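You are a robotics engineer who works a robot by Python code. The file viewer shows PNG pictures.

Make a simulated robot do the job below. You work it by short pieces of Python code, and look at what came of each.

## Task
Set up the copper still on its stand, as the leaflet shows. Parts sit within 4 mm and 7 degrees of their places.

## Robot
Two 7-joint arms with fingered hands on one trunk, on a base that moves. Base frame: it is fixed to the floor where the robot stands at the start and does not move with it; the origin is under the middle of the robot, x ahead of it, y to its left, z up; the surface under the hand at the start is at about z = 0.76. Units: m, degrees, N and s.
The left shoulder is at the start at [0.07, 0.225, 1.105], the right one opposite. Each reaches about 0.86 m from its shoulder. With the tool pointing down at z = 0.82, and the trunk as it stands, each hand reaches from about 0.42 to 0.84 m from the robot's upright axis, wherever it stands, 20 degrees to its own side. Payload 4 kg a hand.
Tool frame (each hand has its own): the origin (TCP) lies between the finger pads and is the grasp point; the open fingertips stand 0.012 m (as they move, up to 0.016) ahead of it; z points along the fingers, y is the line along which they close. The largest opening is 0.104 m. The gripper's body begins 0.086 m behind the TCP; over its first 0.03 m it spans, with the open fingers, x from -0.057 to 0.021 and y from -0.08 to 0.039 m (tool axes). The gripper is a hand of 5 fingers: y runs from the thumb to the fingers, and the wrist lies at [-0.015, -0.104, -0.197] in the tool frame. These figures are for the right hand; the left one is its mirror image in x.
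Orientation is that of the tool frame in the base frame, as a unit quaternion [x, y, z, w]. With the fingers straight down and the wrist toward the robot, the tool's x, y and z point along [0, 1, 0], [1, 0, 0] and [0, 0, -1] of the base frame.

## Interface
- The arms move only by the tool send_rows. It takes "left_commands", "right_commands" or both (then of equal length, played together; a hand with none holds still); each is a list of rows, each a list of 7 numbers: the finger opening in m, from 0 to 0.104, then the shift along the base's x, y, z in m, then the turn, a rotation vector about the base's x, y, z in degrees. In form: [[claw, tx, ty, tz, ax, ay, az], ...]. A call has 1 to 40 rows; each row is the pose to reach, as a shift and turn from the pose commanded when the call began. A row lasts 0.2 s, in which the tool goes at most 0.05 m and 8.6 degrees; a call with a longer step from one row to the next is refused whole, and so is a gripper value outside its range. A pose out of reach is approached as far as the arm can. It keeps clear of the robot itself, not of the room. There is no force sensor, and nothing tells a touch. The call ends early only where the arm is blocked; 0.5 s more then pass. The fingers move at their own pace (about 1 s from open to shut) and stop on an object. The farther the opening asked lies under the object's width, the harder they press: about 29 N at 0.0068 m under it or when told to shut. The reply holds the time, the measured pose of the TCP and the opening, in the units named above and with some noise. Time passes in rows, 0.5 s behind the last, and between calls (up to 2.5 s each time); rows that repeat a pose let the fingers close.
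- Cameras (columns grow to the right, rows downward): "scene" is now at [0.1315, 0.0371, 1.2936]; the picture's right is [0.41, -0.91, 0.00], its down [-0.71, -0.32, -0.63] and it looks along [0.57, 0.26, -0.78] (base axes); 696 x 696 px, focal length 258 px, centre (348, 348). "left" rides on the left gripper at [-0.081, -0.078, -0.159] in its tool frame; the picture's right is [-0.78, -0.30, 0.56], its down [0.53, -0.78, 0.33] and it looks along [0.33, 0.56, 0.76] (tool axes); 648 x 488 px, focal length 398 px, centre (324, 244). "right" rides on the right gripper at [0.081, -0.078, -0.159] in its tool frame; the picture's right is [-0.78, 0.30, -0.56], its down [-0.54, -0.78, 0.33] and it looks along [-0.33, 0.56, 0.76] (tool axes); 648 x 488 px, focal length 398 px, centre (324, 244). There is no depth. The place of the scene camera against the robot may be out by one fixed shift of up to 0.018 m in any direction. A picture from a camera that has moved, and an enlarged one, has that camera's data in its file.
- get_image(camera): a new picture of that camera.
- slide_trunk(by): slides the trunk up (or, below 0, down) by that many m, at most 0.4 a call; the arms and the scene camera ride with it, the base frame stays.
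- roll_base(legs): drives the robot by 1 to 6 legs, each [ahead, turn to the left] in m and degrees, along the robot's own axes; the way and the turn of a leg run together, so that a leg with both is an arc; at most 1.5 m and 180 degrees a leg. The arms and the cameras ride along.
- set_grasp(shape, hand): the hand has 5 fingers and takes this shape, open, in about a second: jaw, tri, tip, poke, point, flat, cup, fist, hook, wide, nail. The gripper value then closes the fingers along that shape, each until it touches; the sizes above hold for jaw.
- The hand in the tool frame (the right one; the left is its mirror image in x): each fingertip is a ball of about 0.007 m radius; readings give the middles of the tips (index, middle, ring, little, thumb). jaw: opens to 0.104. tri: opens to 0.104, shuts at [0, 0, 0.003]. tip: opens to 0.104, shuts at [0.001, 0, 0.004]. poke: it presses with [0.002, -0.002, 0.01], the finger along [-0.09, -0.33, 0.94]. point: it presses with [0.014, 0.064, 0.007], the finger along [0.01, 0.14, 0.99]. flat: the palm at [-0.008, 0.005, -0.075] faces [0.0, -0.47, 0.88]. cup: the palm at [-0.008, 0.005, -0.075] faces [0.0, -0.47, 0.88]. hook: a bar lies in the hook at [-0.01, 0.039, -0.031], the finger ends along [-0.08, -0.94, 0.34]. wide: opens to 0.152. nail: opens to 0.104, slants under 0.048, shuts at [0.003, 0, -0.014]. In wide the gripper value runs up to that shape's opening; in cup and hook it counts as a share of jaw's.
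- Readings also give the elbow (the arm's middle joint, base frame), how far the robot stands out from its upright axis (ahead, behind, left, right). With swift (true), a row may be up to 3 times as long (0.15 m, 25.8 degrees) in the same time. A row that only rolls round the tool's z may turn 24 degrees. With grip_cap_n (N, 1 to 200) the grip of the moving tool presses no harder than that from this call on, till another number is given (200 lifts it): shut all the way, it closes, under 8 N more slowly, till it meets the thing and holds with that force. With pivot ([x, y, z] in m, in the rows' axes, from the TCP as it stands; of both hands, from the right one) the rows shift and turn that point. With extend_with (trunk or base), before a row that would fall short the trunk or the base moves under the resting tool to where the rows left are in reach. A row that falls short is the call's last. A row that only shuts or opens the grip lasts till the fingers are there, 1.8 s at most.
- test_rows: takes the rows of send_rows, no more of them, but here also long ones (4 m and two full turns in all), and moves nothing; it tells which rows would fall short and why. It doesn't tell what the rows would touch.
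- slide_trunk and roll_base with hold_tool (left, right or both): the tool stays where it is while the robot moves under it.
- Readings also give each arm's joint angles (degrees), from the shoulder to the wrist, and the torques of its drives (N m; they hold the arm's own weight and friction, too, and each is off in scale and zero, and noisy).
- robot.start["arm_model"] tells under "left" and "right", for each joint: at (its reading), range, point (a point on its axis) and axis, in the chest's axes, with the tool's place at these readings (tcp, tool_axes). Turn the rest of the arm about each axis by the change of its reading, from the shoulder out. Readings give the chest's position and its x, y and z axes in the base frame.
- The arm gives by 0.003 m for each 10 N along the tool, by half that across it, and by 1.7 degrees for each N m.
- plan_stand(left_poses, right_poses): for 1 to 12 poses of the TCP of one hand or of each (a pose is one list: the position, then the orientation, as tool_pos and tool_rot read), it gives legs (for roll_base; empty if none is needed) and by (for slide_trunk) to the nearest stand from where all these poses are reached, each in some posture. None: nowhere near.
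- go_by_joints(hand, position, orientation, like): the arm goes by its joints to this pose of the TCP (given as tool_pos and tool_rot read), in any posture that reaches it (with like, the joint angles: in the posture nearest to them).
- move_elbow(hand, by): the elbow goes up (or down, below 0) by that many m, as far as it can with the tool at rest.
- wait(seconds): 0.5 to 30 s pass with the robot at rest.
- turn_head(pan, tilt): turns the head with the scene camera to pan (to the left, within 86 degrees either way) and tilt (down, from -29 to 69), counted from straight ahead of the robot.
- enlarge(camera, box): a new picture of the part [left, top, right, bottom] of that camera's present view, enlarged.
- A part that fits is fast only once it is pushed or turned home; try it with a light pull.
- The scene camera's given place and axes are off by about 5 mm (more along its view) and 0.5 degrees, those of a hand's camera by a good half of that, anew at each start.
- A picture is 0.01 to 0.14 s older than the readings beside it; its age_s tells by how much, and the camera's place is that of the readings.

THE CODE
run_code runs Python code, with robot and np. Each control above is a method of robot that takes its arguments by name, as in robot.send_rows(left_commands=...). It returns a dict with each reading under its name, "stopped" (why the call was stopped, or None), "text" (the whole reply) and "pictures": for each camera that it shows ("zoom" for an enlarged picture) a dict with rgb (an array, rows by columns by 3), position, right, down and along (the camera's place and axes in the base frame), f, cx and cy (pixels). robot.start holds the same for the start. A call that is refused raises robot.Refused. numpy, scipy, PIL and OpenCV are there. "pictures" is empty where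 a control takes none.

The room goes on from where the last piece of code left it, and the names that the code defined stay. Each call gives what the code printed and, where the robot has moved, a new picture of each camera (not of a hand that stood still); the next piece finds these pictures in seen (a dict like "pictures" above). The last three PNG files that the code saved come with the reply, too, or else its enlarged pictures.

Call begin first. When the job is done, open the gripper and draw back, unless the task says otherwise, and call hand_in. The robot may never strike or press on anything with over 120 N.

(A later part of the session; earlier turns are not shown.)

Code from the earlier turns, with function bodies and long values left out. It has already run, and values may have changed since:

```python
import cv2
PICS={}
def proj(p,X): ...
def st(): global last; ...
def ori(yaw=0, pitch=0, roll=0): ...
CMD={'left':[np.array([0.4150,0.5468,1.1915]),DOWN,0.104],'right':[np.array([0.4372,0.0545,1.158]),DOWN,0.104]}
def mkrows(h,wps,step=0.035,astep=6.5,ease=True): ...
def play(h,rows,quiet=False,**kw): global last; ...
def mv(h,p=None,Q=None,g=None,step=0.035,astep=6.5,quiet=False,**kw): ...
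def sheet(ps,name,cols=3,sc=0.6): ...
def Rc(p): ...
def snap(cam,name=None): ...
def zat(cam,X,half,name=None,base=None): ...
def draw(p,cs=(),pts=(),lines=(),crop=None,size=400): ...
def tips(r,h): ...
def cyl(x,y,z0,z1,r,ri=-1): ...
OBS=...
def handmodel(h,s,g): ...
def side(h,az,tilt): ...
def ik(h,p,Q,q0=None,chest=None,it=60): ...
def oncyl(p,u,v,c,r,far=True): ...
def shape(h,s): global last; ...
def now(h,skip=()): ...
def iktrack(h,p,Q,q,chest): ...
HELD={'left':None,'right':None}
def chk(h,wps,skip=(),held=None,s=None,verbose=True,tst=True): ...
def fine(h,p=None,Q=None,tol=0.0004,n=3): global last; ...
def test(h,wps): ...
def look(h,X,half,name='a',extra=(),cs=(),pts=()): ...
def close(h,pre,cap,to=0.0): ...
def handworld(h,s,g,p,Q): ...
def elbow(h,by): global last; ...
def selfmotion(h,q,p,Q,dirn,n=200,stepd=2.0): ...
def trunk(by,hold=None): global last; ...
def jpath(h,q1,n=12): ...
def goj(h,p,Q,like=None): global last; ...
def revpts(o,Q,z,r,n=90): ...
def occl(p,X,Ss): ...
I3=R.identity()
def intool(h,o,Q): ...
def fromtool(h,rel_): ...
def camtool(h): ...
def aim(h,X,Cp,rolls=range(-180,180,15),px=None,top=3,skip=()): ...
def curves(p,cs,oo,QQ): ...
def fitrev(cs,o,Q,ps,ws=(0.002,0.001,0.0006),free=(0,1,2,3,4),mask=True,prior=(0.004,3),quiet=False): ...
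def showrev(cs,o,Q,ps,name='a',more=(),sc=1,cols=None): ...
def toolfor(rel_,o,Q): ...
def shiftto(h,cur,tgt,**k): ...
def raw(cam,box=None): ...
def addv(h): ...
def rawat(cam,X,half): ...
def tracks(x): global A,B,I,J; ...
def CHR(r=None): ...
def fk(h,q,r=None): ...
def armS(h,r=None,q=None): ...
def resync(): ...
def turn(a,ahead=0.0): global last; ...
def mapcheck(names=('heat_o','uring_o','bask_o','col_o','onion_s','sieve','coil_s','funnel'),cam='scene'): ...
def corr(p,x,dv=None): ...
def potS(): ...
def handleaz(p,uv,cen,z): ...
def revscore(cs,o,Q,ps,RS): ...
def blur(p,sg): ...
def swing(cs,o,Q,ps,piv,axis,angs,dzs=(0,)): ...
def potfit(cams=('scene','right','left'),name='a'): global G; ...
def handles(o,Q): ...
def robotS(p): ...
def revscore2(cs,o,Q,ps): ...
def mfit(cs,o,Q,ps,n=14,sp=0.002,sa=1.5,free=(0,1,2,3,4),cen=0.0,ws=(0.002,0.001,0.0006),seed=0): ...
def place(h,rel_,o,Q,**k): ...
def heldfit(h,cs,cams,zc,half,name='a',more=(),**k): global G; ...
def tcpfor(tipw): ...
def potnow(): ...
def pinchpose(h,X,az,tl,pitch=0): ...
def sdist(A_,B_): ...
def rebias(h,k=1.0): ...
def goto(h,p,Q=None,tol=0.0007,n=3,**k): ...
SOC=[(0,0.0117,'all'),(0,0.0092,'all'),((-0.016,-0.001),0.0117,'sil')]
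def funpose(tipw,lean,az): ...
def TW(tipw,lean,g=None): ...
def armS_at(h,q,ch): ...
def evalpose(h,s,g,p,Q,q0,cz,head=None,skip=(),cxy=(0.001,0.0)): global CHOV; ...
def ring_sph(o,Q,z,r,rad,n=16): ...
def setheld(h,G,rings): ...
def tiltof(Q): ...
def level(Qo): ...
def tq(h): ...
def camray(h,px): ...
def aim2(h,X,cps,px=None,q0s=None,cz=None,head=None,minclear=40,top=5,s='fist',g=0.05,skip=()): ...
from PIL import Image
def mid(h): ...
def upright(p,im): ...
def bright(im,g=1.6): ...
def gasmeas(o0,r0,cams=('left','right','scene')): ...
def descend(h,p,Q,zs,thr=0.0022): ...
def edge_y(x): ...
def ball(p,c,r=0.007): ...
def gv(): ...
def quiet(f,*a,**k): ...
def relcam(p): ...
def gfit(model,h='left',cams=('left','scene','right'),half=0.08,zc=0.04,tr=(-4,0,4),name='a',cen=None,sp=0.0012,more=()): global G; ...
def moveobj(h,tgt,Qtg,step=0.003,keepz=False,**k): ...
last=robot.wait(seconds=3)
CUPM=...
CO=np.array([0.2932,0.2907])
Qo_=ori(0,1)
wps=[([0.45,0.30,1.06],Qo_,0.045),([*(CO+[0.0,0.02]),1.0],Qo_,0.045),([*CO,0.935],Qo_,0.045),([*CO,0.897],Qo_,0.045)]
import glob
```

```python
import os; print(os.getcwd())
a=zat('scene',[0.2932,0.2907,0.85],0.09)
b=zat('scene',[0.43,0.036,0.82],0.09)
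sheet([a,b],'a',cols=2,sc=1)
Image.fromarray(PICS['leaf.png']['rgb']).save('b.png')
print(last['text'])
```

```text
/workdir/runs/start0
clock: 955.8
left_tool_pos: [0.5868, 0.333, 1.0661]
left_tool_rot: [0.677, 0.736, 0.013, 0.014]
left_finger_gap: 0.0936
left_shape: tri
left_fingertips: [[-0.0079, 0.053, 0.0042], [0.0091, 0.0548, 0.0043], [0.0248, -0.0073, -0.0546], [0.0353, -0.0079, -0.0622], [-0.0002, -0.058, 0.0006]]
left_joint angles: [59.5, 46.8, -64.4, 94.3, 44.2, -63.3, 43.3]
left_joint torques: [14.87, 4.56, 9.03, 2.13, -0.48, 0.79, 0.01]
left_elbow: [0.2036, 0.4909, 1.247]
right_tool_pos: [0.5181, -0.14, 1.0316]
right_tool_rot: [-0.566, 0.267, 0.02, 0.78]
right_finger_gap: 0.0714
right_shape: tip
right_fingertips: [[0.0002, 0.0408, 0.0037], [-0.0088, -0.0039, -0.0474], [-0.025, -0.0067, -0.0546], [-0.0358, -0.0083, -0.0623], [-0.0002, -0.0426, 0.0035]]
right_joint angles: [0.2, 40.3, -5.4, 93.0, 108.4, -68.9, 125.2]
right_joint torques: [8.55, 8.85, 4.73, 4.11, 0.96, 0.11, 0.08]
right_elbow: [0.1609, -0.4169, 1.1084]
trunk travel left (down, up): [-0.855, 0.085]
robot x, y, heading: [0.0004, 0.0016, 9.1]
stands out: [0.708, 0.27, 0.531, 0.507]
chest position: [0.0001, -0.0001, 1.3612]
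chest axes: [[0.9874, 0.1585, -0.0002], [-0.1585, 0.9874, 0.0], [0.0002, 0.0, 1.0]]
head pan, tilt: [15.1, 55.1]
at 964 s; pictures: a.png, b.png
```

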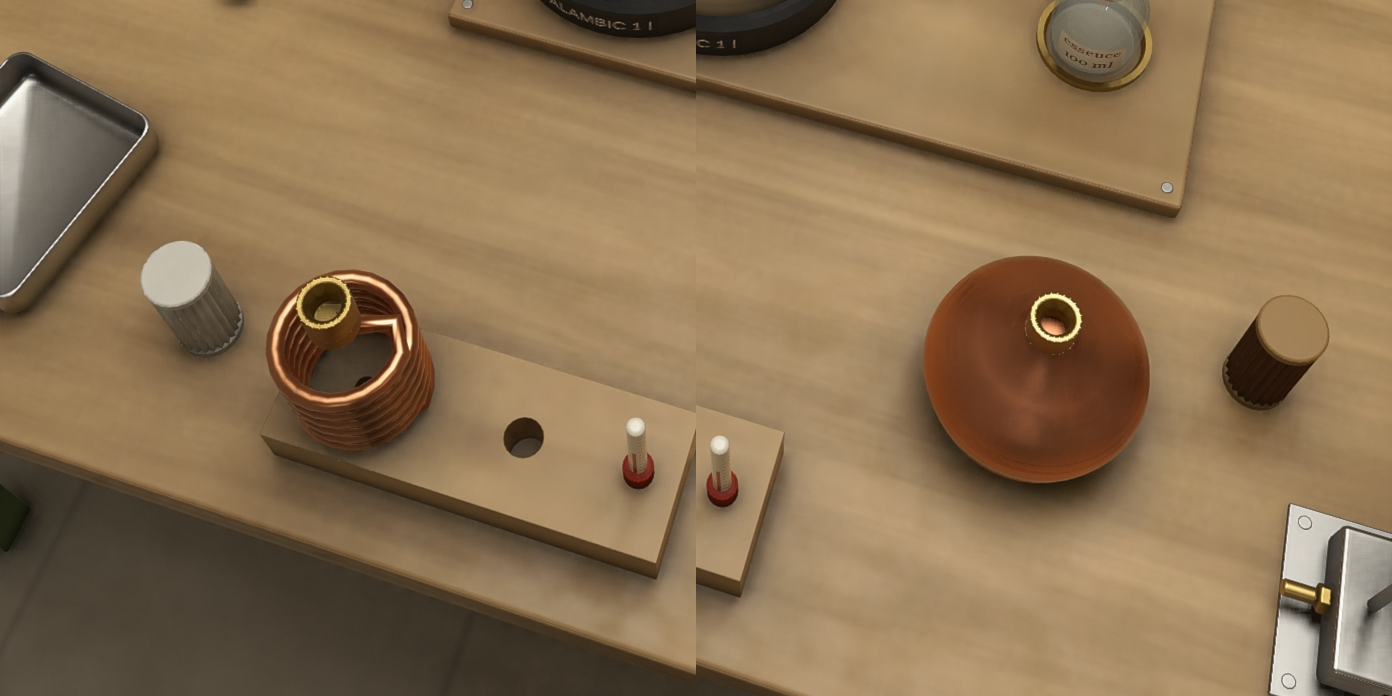

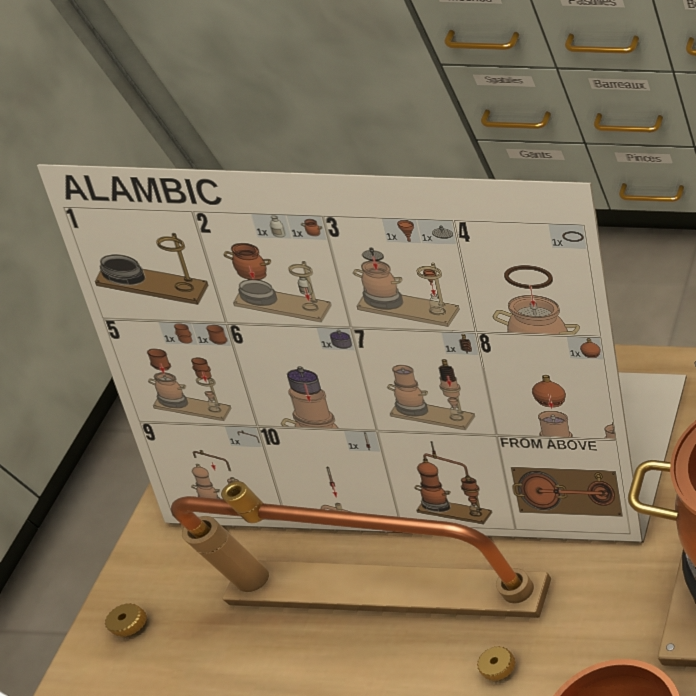

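```python
trunk(0.06)
print(last['chest position'])
print(OBS['coil'],OBS['holder'],OBS['white'],OBS['cup'],OBS['col'],OBS['basket'])
HELD['left']=None
chk('left',[([0.45,0.30,1.10],ori(0,2),0.05),([0.2932,0.2907,0.98],ori(-10,2),0.045),([0.2932,0.2907,0.897],ori(-10,2),0.045)],skip=[])
```

```text
left pos [0.5874 0.3331 1.1261] err mm [-0.2  0.  -1.3] deg [-0.   -0.    0.08] gap 0.0948 q [59.7, 47.0, -64.9, 94.4, 44.3, -63.2, 43.6] trunk 1.4199 stop None
right pos [ 0.5174 -0.1396  1.0917] err mm [-0.1 -1.6 -0.8] deg [-0.12 -0.04  0.09] gap 0.0714 q [0.2, 40.3, -5.4, 93.0, 108.5, -68.9, 125.3] trunk 1.4199 stop None
[-0.001, -0.0007, 1.4199]
[('cyl', 0.2932, 0.2907, 0.792, 0.873, 0.0335, -1), ('cyl', 0.2932, 0.2907, 0.87, 0.905, 0.0117, -1)] [('box', array([0.301, 0.232, 0.776]), array([0.036, 0.101, 0.016]), Rotation.from_matrix(array([[ 0.9918, -0.1279,  0.    ],
                            [ 0.1279,  0.9918,  0.    ],
                            [ 0.    ,  0.    ,  1.    ]])))] [('cyl', 0.2943, 0.3908, 0.761, 0.835, 0.019, -1)] [('cyl', 0.6348, 0.068, 0.909, 0.9995, 0.041, 0.0375), ('cyl', 0.6348, 0.068, 0.954, 0.959, 0.047, 0.039)] [('cyl', 0.6052, 0.29, 0.93, 1.002, 0.05, 0.045), ('cyl', 0.6052, 0.29, 0.93, 0.936, 0.053, -1)] [('cyl', 0.6055, 0.291, 0.945, 1.01, 0.007, -1)]
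[0.45 0.3  1.1 ] hand [(100, 'col'), (101, 'basket'), (169, 'gasket')] arm [(286, 'col')] held [] ik 0.0 [ 48  62 -66 123  35 -63  56]
[0.293 0.291 0.98 ] hand [(66, 'coil'), (115, 'col'), (145, 'basket')] arm [(241, 'coil')] held [] ik 0.0 [ 21  74 -76 130  -2 -44  72]
[0.293 0.291 0.897] hand [(11, 'coil'), (92, 'white'), (94, 'holder')] arm [(165, 'coil')] held [] ik 0.0 [ 16  65 -77 116 -13 -38  78]
every row is in reach
at 969 s; pictures: scene, right, left
```

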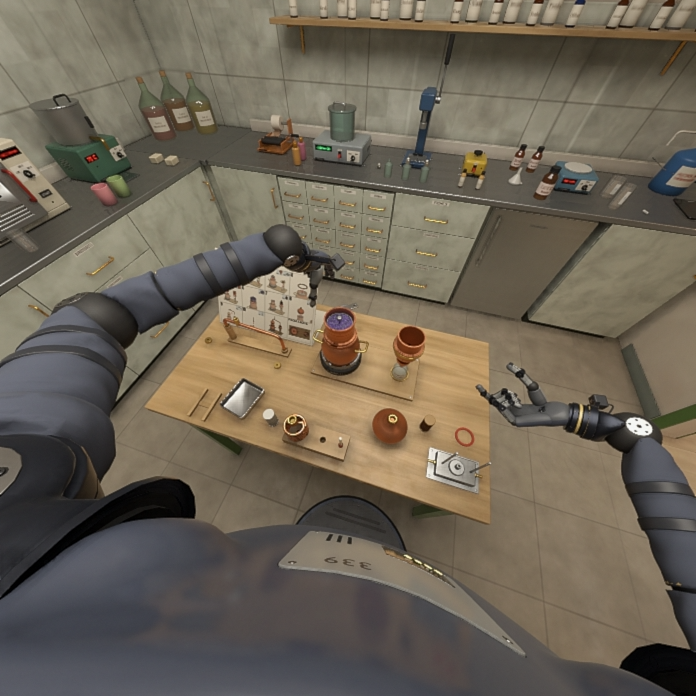

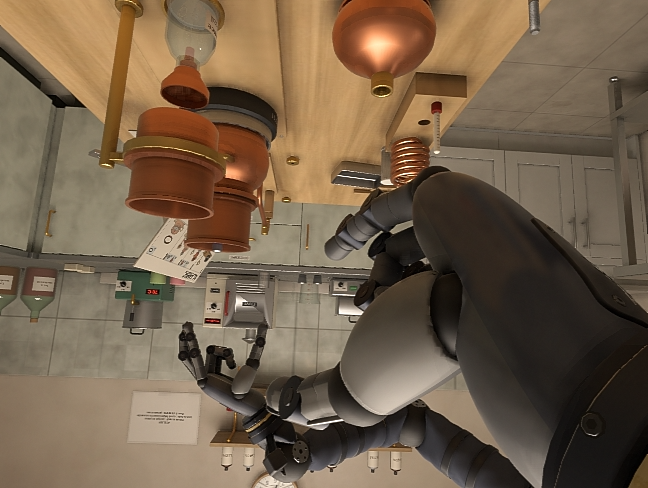

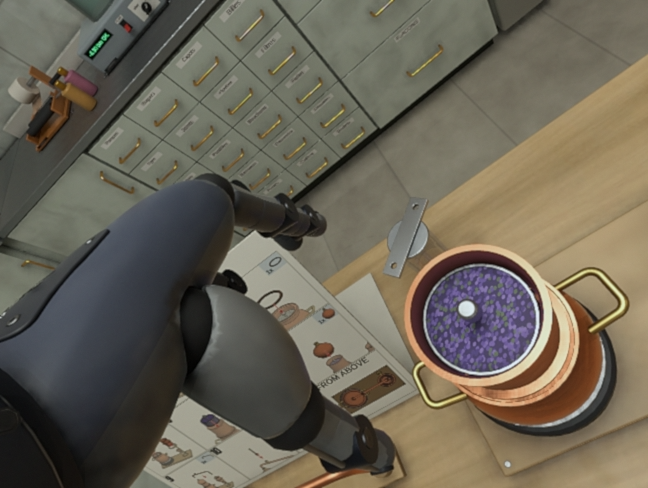

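```python
mv('left',[0.45,0.30,1.10],ori(0,2),0.05,quiet=True)
goto('left',[0.2932,0.2907,0.955],ori(-10,2))
st(); print(tips(last,'left'),mid('left'))
X0=np.array([0.2932,0.2907,0.9048])
ps=[zat('left',X0-[0,0,0.04],0.09),zat('scene',X0-[0,0,0.04],0.09),zat('right',X0-[0,0,0.04],0.09)]
showrev(SOC,X0,I3,ps,'a')
```

```text
left pos [0.2922 0.29   0.9549] err mm [-1.  -0.7 -0.1] deg [-0.08 -0.03  0.34] gap 0.0496 q [18.4, 71.1, -75.4, 126.5, -6.2, -42.8, 74.1] trunk 1.4198 stop None
[[0.323  0.2768 0.9527]
 [0.3259 0.293  0.9521]
 [0.2874 0.316  1.0093]
 [0.2882 0.3281 1.0168]
 [0.2604 0.2954 0.9512]] [0.2917 0.2861 0.952 ]
at 977 s; pictures: scene, left, a.png
```

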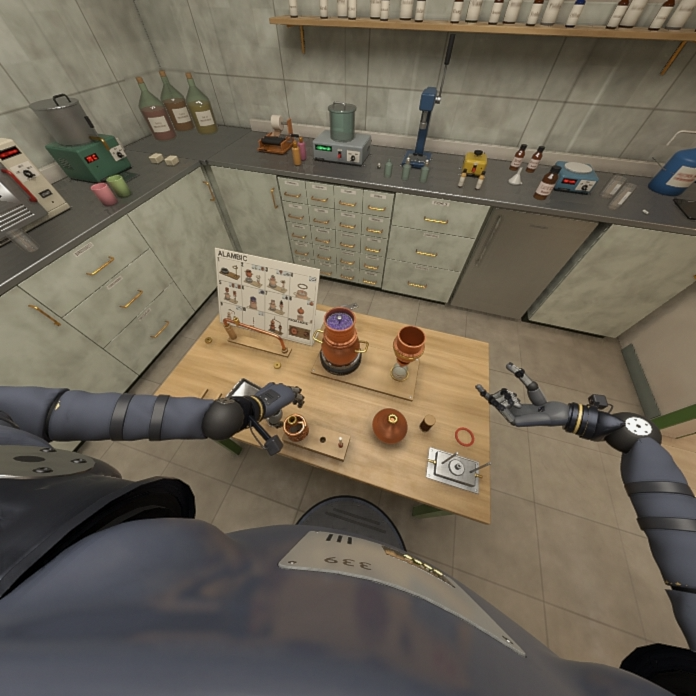

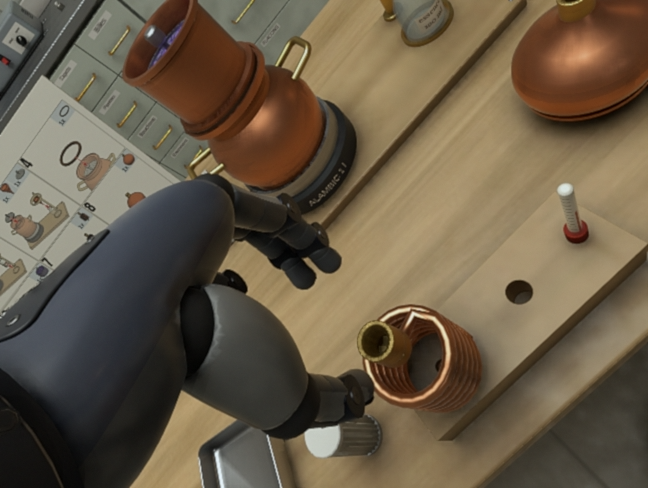

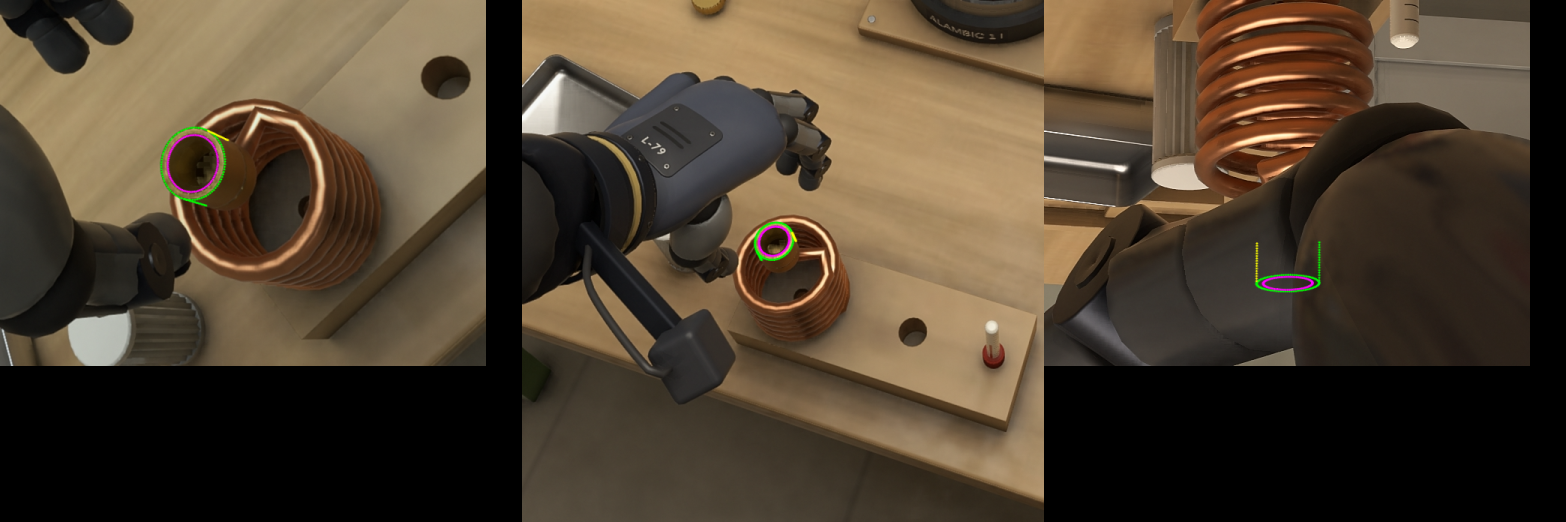

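```python
ps=[zat('left',X0-[0,0,0.01],0.035),zat('scene',X0-[0,0,0.01],0.035)]
o,Q=mfit(SOC,X0,I3,ps,n=6,sp=0.0008,sa=0.5,free=(0,1,2))
showrev(SOC+[(-0.026,0.0117,'near')],o,Q,ps,'a')
print(o)
```

```text
6.565 [0.2933 0.2908 0.9053] axis [0. 0.]
6.565 [0.2933 0.2908 0.9053] axis [0. 0.]
6.565 [0.2932 0.2908 0.9053] axis [0. 0.]
[0.2933 0.2908 0.9053]
at 977 s; pictures: a.png
```

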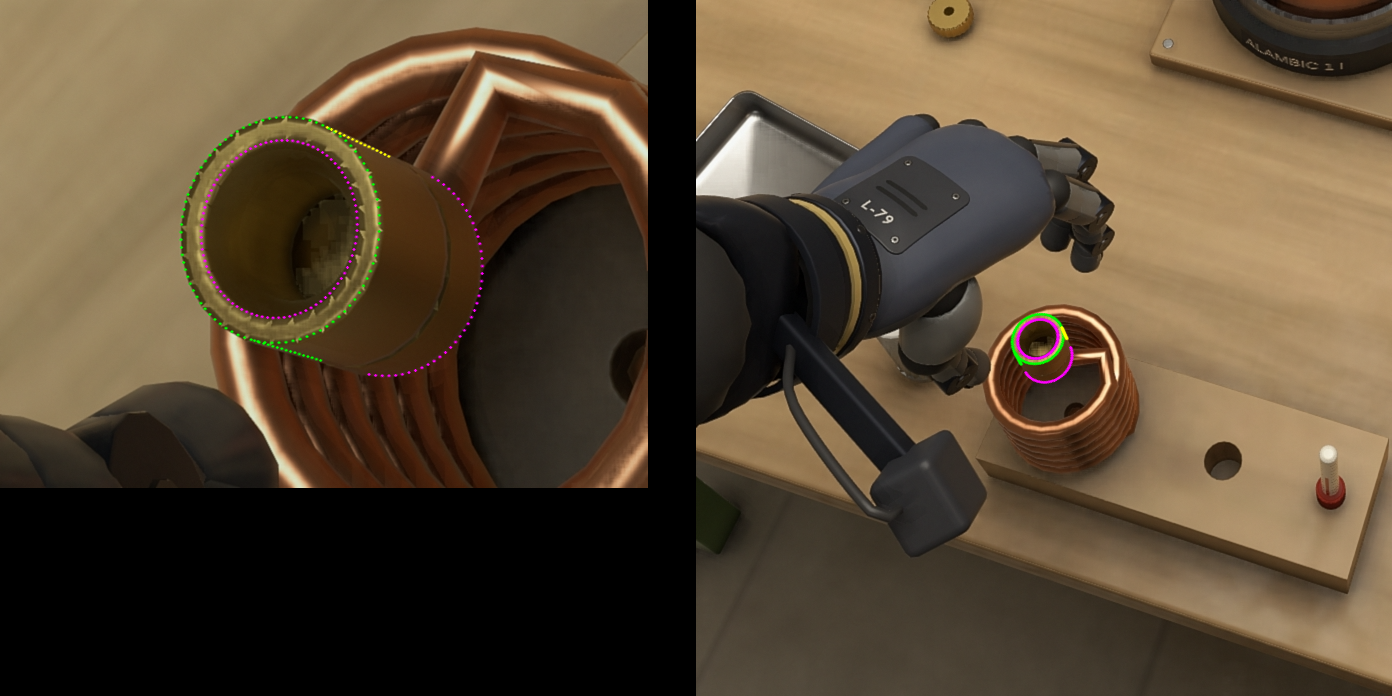

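```python
Qc=ori(-10,1.0)
mv('left',[0.2933,0.2908,0.925],Qc,0.042,step=0.012,quiet=True)
goto('left',[0.2933,0.2906,0.8975],Qc,step=0.008)
st(); t=tips(last,'left'); print(t[[0,1,4]], 'centre',(t[4]+(t[0]+t[1])/2)/2)
ps=[zat('left',X0-[0,0,0.01],0.05),zat('scene',X0-[0,0,0.01],0.05)]
showrev(SOC,o,Q,ps,'a')
```

```text
left pos [0.2939 0.2907 0.8975] err mm [0.6 0.1 0. ] deg [-0.1  -0.29  0.18] gap 0.0422 q [14.7, 64.6, -75.1, 115.9, -11.5, -38.5, 76.1] trunk 1.4198 stop None
[[0.3204 0.278  0.8943]
 [0.3229 0.2949 0.8939]
 [0.2648 0.2961 0.8933]] centre [0.2932 0.2913 0.8937]
at 981 s; pictures: scene, left, a.png
```

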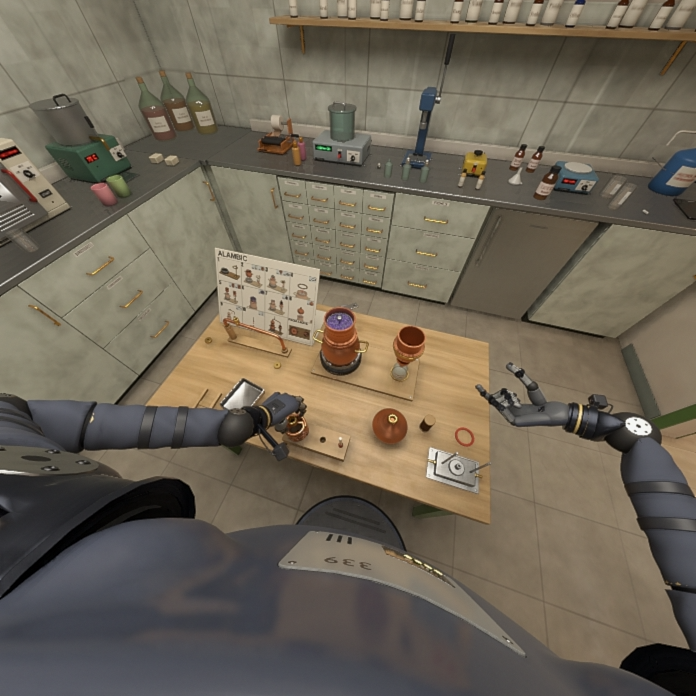

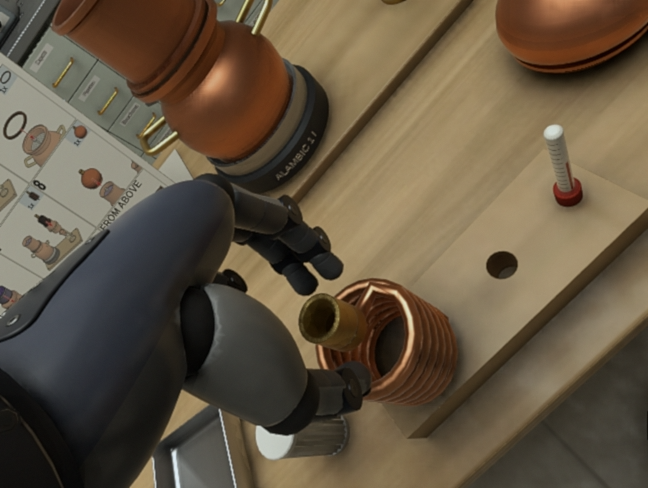

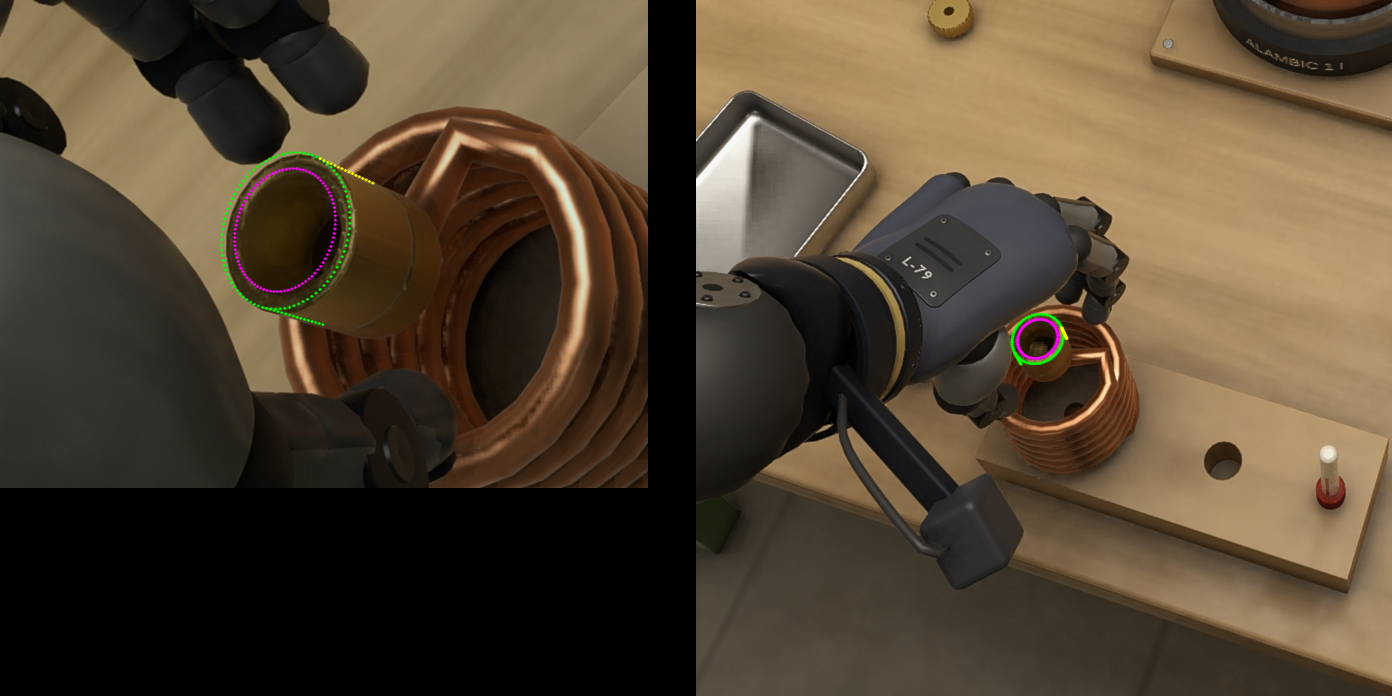

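```python
close('left',0.028,13)
t=tips(last,'left'); print(t[[0,1,4]])
ps=[zat('left',X0-[0,0,0.03],0.07),zat('scene',X0-[0,0,0.03],0.07)]
showrev(SOC,o,Q,ps,'a')
```

```text
left pos [0.2941 0.2907 0.8976] err mm [0.8 0.1 0.1] deg [-0.12 -0.45  0.34] gap 0.0132 q [14.7, 64.6, -75.1, 115.9, -11.6, -38.6, 76.1] trunk 1.4198 stop None
[[-0.0099, 0.013, 0.0038], [0.0085, 0.0142, 0.004], [0.0253, -0.0071, -0.0632], [0.036, -0.0074, -0.0684], [0.0002, -0.0172, 0.0028]]
[[0.3053 0.2787 0.8941]
 [0.3096 0.2967 0.894 ]
 [0.2773 0.2938 0.8944]]
at 984 s; pictures: scene, left, a.png
```

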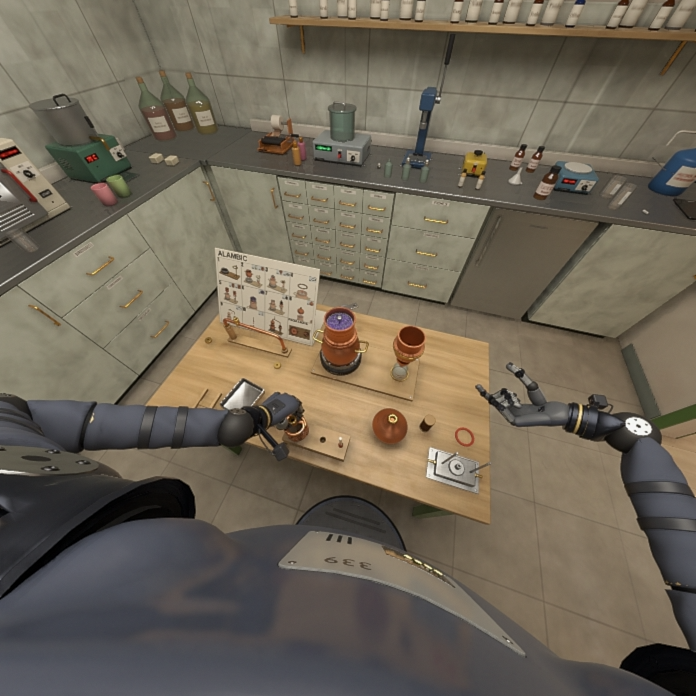

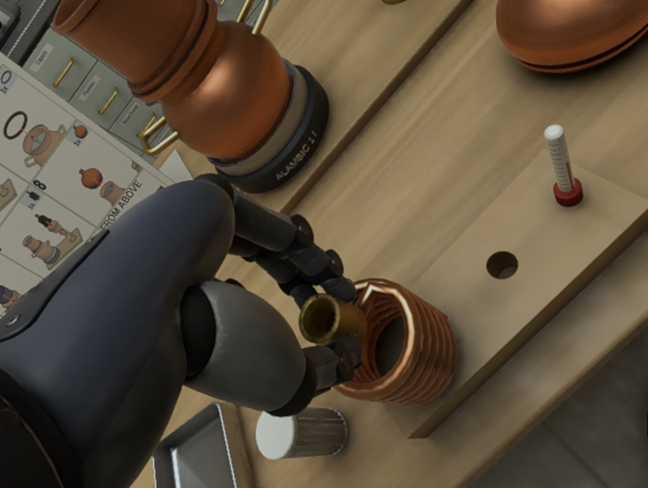

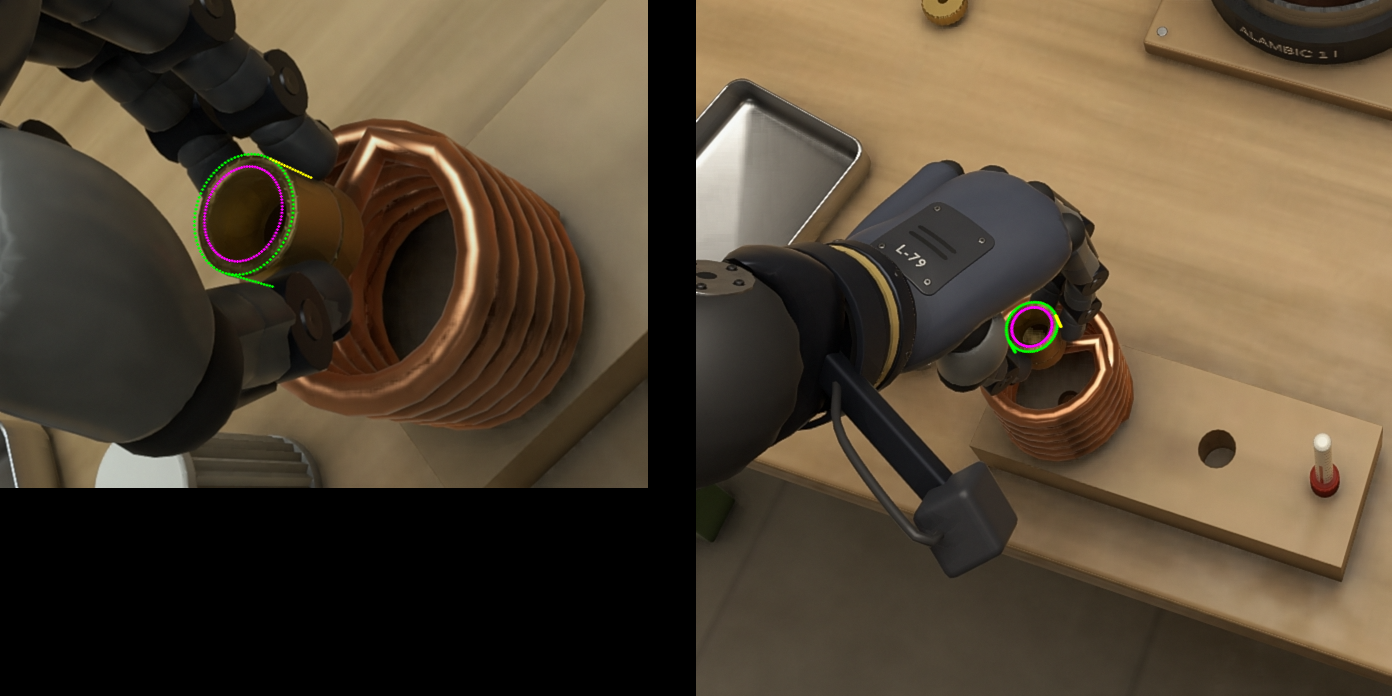

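```python
G=intool('left',np.array([0.2933,0.2908,0.905]),I3); print(G[0])
t0=tq('left')
p0=CMD['left'][0].copy()
mv('left',p0+[0,0,0.012],step=0.004)
last=robot.wait(seconds=2); print(last['left_fingertips'],tq('left')-t0)
oo,QQ=fromtool('left',G)
ps=[zat('left',oo-[0,0,0.04],0.08),zat('scene',oo-[0,0,0.04],0.08),zat('right',oo-[0,0,0.08],0.08)]
showrev(SOC+[(-0.026,0.0117,'near'),(-0.113,0.033,'near')],oo,QQ,ps,'a')
```

```text
[-0.     -0.0006 -0.0074]
left pos [0.2943 0.29   0.9077] err mm [ 1.  -0.6 -1.8] deg [-0.01 -0.22  0.18] gap 0.0135 q [15.2, 65.9, -75.0, 118.2, -10.1, -39.5, 75.2] trunk 1.4198 stop None
[[-0.0091, 0.0123, 0.0042], [0.0085, 0.0142, 0.004], [0.0245, -0.0038, -0.0649], [0.0368, -0.0061, -0.0704], [-0.0004, -0.0164, 0.003]] [ 0.79  0.61  0.68  0.46 -0.08  0.04 -0.01]
at 988 s; pictures: scene, left, a.png
```

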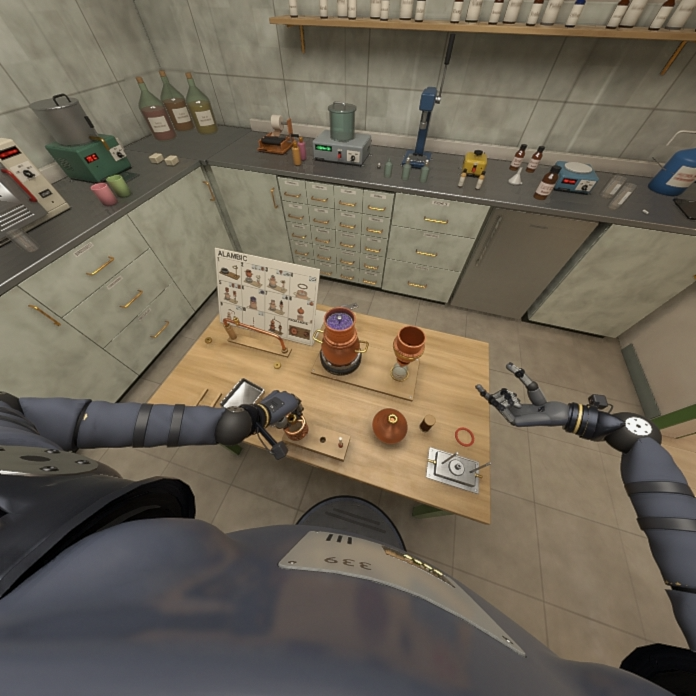

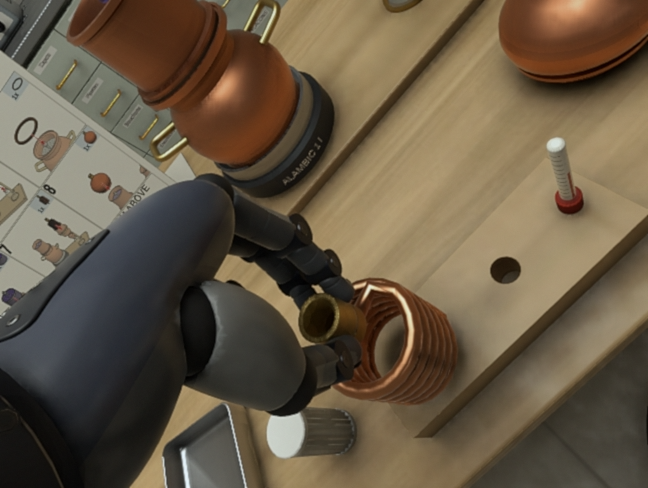

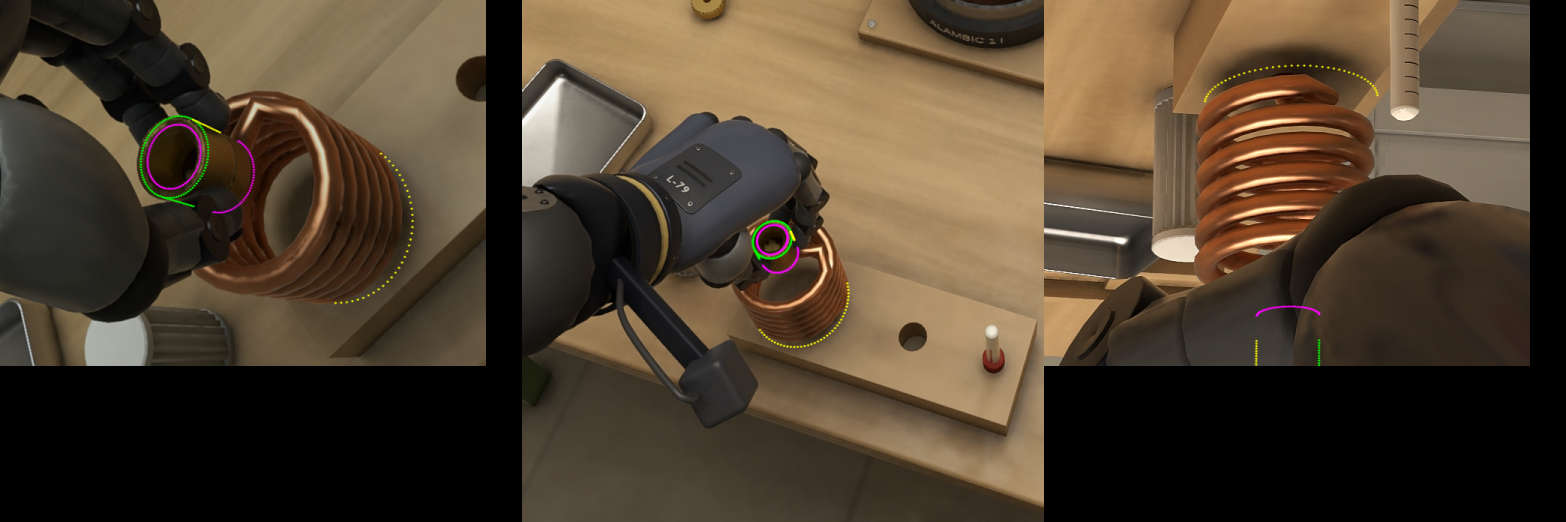

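```python
OBS.pop('coil')
mv('left',p0+[0,0,0.04],step=0.006,quiet=True)
mv('left',p0+[0,0,0.075],step=0.012)
st(); print(last['left_fingertips'])
oo,QQ=fromtool('left',G)
ps=[zat('left',oo-[0,0,0.04],0.08),zat('scene',oo-[0,0,0.04],0.08),zat('right',oo-[0,0,0.12],0.07)]
showrev(SOC+[(-0.026,0.0117,'near'),(-0.113,0.033,'near'),((-0.145,-0.113),0.004,'sil')],oo,QQ,ps,'a')
Image.fromarray(upright(ps[2],ps[2]['rgb'])).save('b.png')
```

```text
left pos [0.2936 0.2893 0.9714] err mm [ 0.3 -1.3 -1.1] deg [-0.01 -0.22  0.18] gap 0.0134 q [21.1, 73.0, -76.1, 129.6, -2.2, -44.4, 72.1] trunk 1.4183 stop None
[[-0.0103, 0.012, 0.0044], [0.0074, 0.0138, 0.0041], [0.0245, -0.0038, -0.0649], [0.0368, -0.0061, -0.0704], [-0.0004, -0.0164, 0.003]]
at 991 s; pictures: scene, left, a.png, b.png
```

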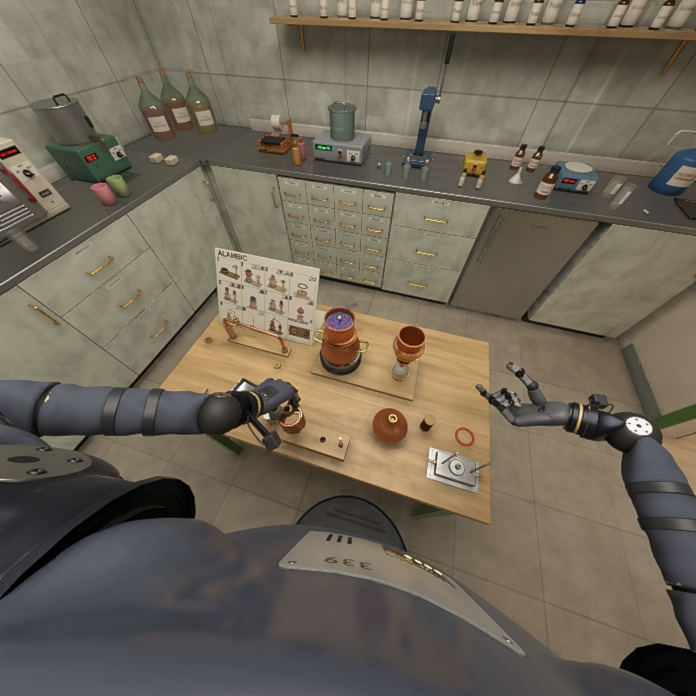

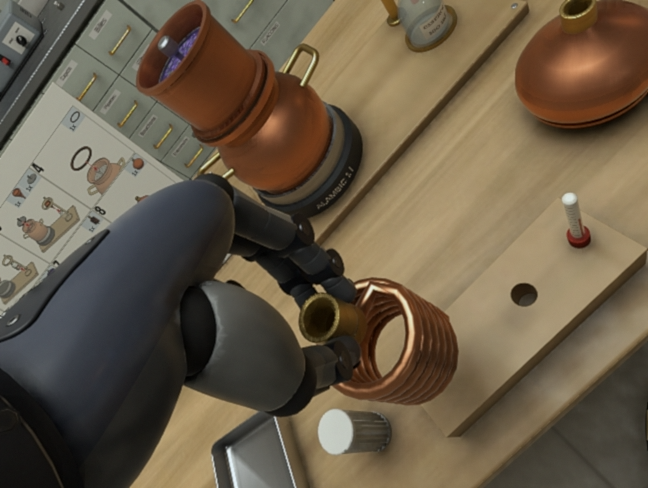

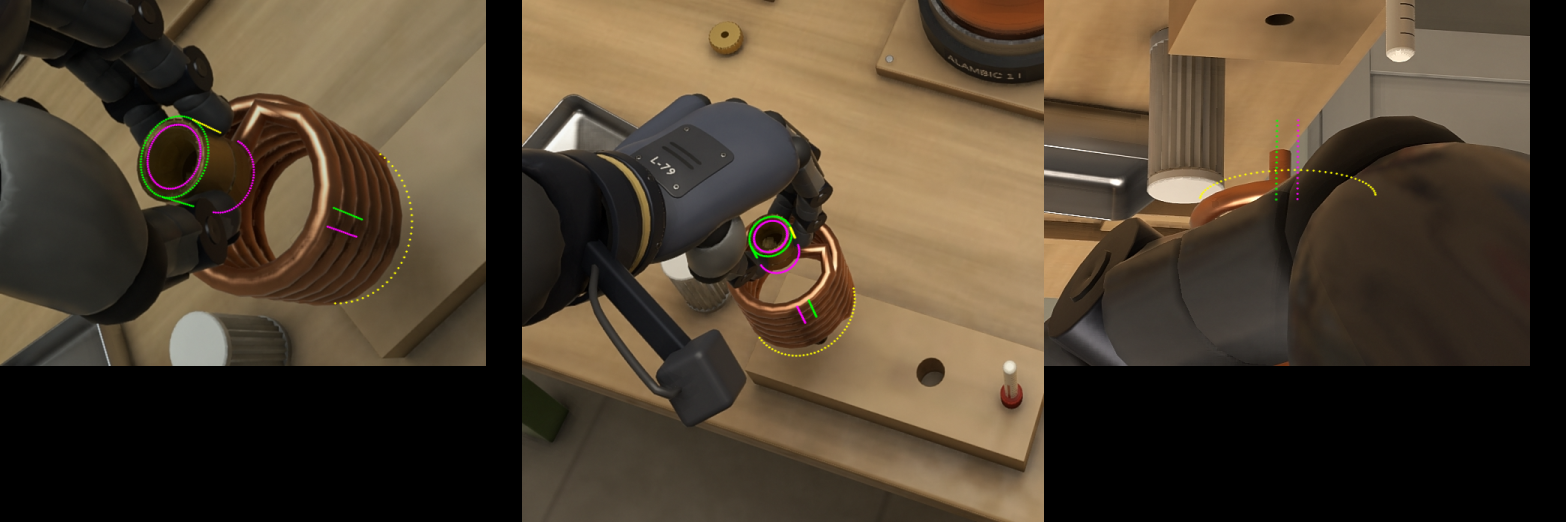

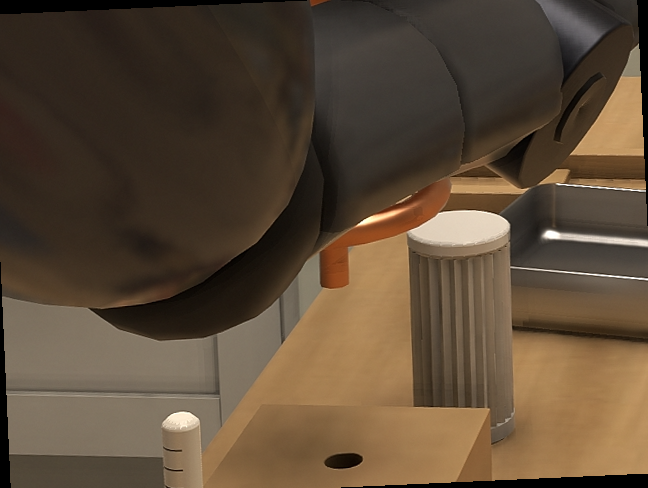

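```python
setheld('left',G,[(-0.04,0.029,0.005),(-0.06,0.029,0.005),(-0.085,0.029,0.005),(-0.109,0.029,0.005),(-0.129,0.0,0.005)])
chk('left',[([0.40,0.22,1.08],Qc,None),([0.50,0.13,1.165],Qc,None),([0.6348,0.068,1.165],Qc,None),([0.6348,0.068,1.02],Qc,None)])
print(tips(last,'right'))
```

```text
[0.4  0.22 1.08] hand [(154, 'col'), (155, 'thermo'), (163, 'white')] arm [(313, 'white')] held [(66, 'holder'), (72, 'white')] ik 0.0 [ 44  56 -70 132  28 -68  57]
[0.5   0.13  1.165] hand [(157, 'col'), (179, 'cup'), (186, 'basket')] arm [(332, 'col')] held [(97, 'cup'), (111, 'col')] ik 0.0 [ 61  32 -67 116  39 -84  54]
[0.635 0.068 1.165] hand [(155, 'cup'), (196, 'post'), (197, 'col')] arm [(303, 'col')] held [(39, 'cup'), (84, 'uring')] ik 0.0 [ 68  12 -68  80  40 -73  43]
[0.635 0.068 1.02 ] hand [(20, 'cup'), (59, 'uring'), (64, 'post')] arm [(180, 'cup')] held [(2, 'cup'), (6, 'uring')] ik 0.0 [ 57   9 -74  68  31 -57  44]
every row is in reach
[[ 0.5053 -0.1205  1.0581]
 [ 0.4924 -0.1798  1.09  ]
 [ 0.4766 -0.1828  1.098 ]
 [ 0.4649 -0.1873  1.1024]
 [ 0.5327 -0.1505  1.131 ]]
at 991 s; pictures: scene
```

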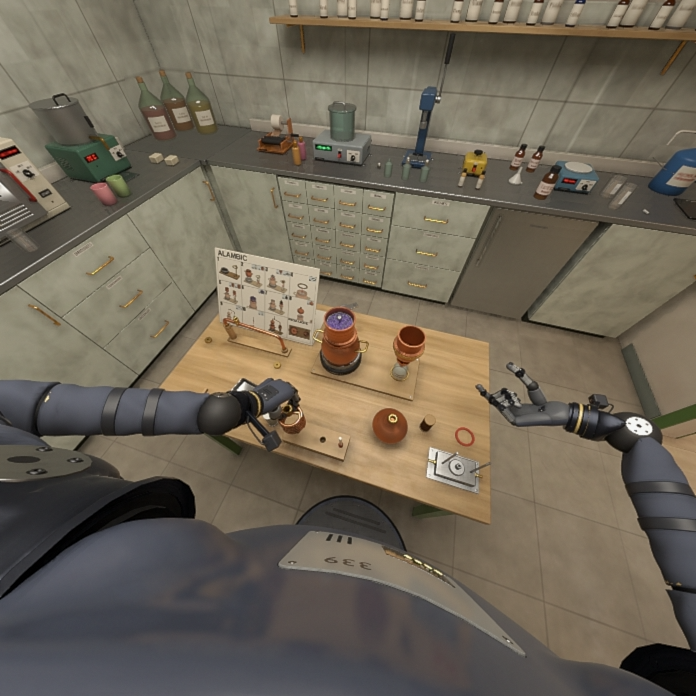

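```python
play('left',mkrows('left',[([0.40,0.22,1.06],Qc,None),([0.53,0.12,1.15],Qc,None)],step=0.02),quiet=True)
pt,Qt=toolfor(G,[0.6348,0.068,1.157],I3); print(pt)
goto('left',pt,Qt,step=0.02)
last=robot.wait(seconds=1.5); print(last['left_fingertips'])
oo,QQ=fromtool('left',G)
ps=[zat('left',oo-[0,0,0.10],0.12),zat('scene',oo-[0,0,0.10],0.11),zat('right',oo-[0,0,0.09],0.14)]
COIL=SOC+[(-0.026,0.0117,'near'),((-0.107,-0.036),0.0335,'sil'),((-0.132,-0.113),0.004,'sil')]
showrev(COIL,oo,QQ,ps,'a',more=[[0.6348,0.068,0.999,0.0375]] if False else ())
Image.fromarray(upright(ps[2],ps[2]['rgb'])).save('b.png')
print(CUPM)
```

```text
[0.6356 0.0679 1.1496]
left pos [0.6341 0.0671 1.1484] err mm [-1.5 -0.8 -1.2] deg [ 0.09  0.07 -0.16] gap 0.0138 q [66.2, 11.5, -68.3, 79.1, 37.8, -71.9, 43.5] trunk 1.4209 stop None
[[-0.0086, 0.0114, 0.0036], [0.0093, 0.014, 0.0045], [0.0245, -0.0038, -0.0649], [0.0368, -0.0061, -0.0704], [-0.0016, -0.0161, 0.0029]]
[(0.09, 0.041, 'all'), (0.09, 0.0375, 'all'), (0.049, 0.047, 'near'), ((0.054, 0.084), 0.0395, 'sil'), ((0.008, 0.04), 0.0395, 'sil')]
at 1002 s; pictures: scene, left, a.png, b.png
```

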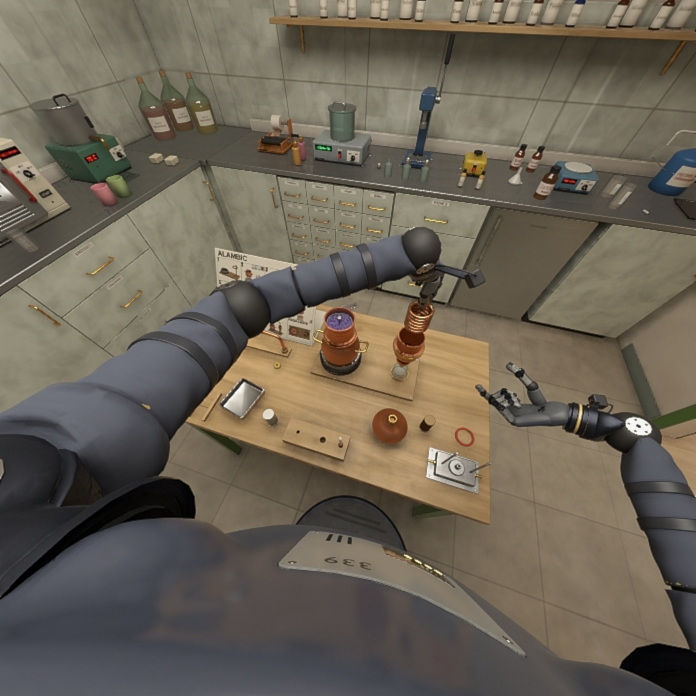

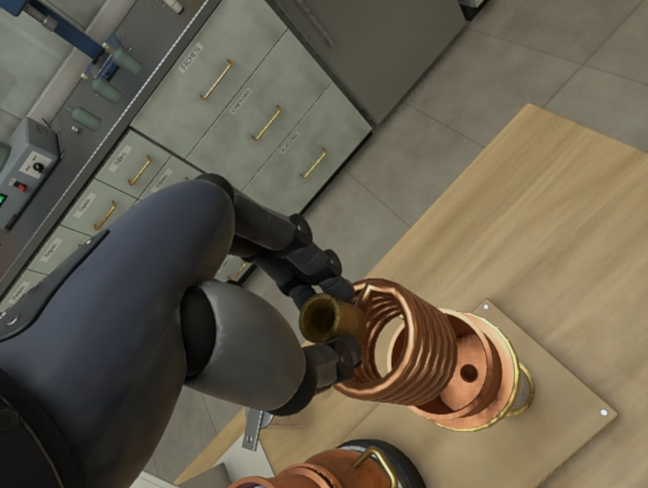

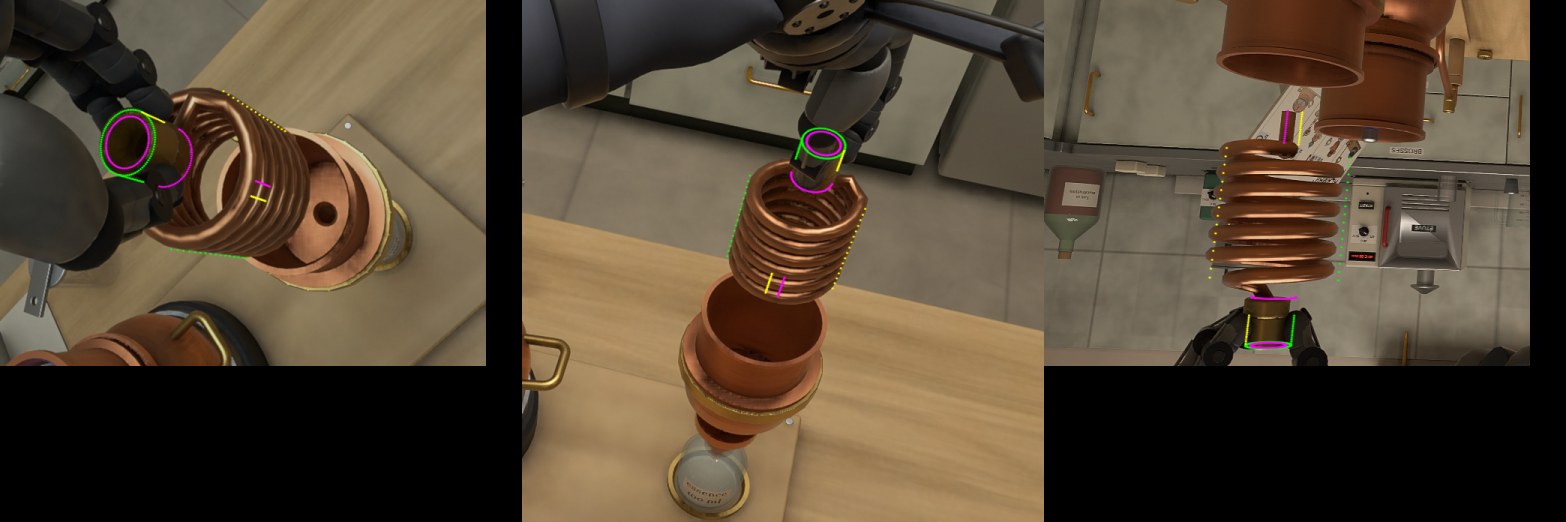

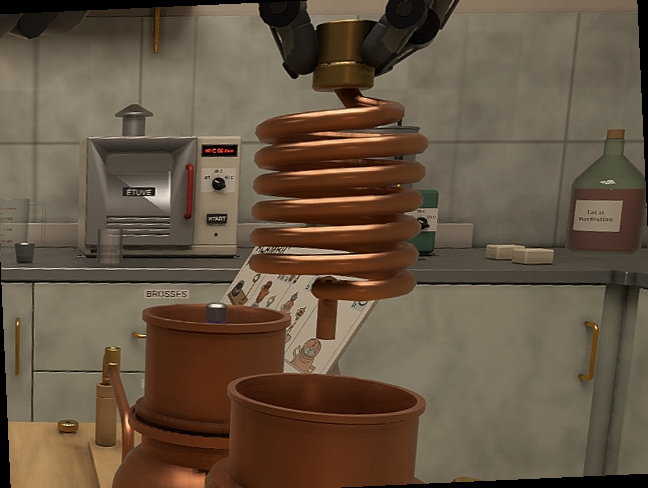

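```python
pt,Qt=toolfor(G,[0.6348,0.068,1.130],I3)
goto('left',pt,Qt,step=0.008); st()
oo,QQ=fromtool('left',G); print(oo,tiltof(QQ),last['left_fingertips'])
ps=[zat('left',oo-[0,0,0.11],0.09),zat('scene',oo-[0,0,0.11],0.07),zat('right',oo-[0,0,0.11],0.075)]
ims=[]
for p in ps:
    im=draw(p,[[0.6348,0.068,0.999,0.041],[0.6348,0.068,0.999,0.0375]])
    for i,(Xo,ok,cl) in enumerate(curves(p,COIL,oo,QQ)):
        if ok.sum():
            for q in proj(p,QQ.apply(Xo[ok])+oo): cv2.circle(im,(int((q[0]-.5)*16),int((q[1]-.5)*16)),13,(255,0,255),-1,cv2.LINE_AA,4)
    ims.append(im)
sheet(ims[:2],'a',cols=2,sc=1); sheet([upright(ps[2],ims[2])],'b',cols=1,sc=1.5)
```

```text
left pos [0.6358 0.068  1.122 ] err mm [ 0.2  0.1 -0.6] deg [ 0.09  0.07 -0.16] gap 0.0123 q [63.9, 11.3, -69.1, 77.4, 36.0, -69.1, 43.4] trunk 1.4209 stop None
[0.6354 0.0679 1.1296] [ 0.1 -0.1] [[-0.0108, 0.013, 0.0033], [0.0093, 0.014, 0.0045], [0.0245, -0.0038, -0.0649], [0.0368, -0.0061, -0.0704], [0.0009, -0.0161, 0.003]]
at 1005 s; pictures: scene, left, a.png, b.png
```

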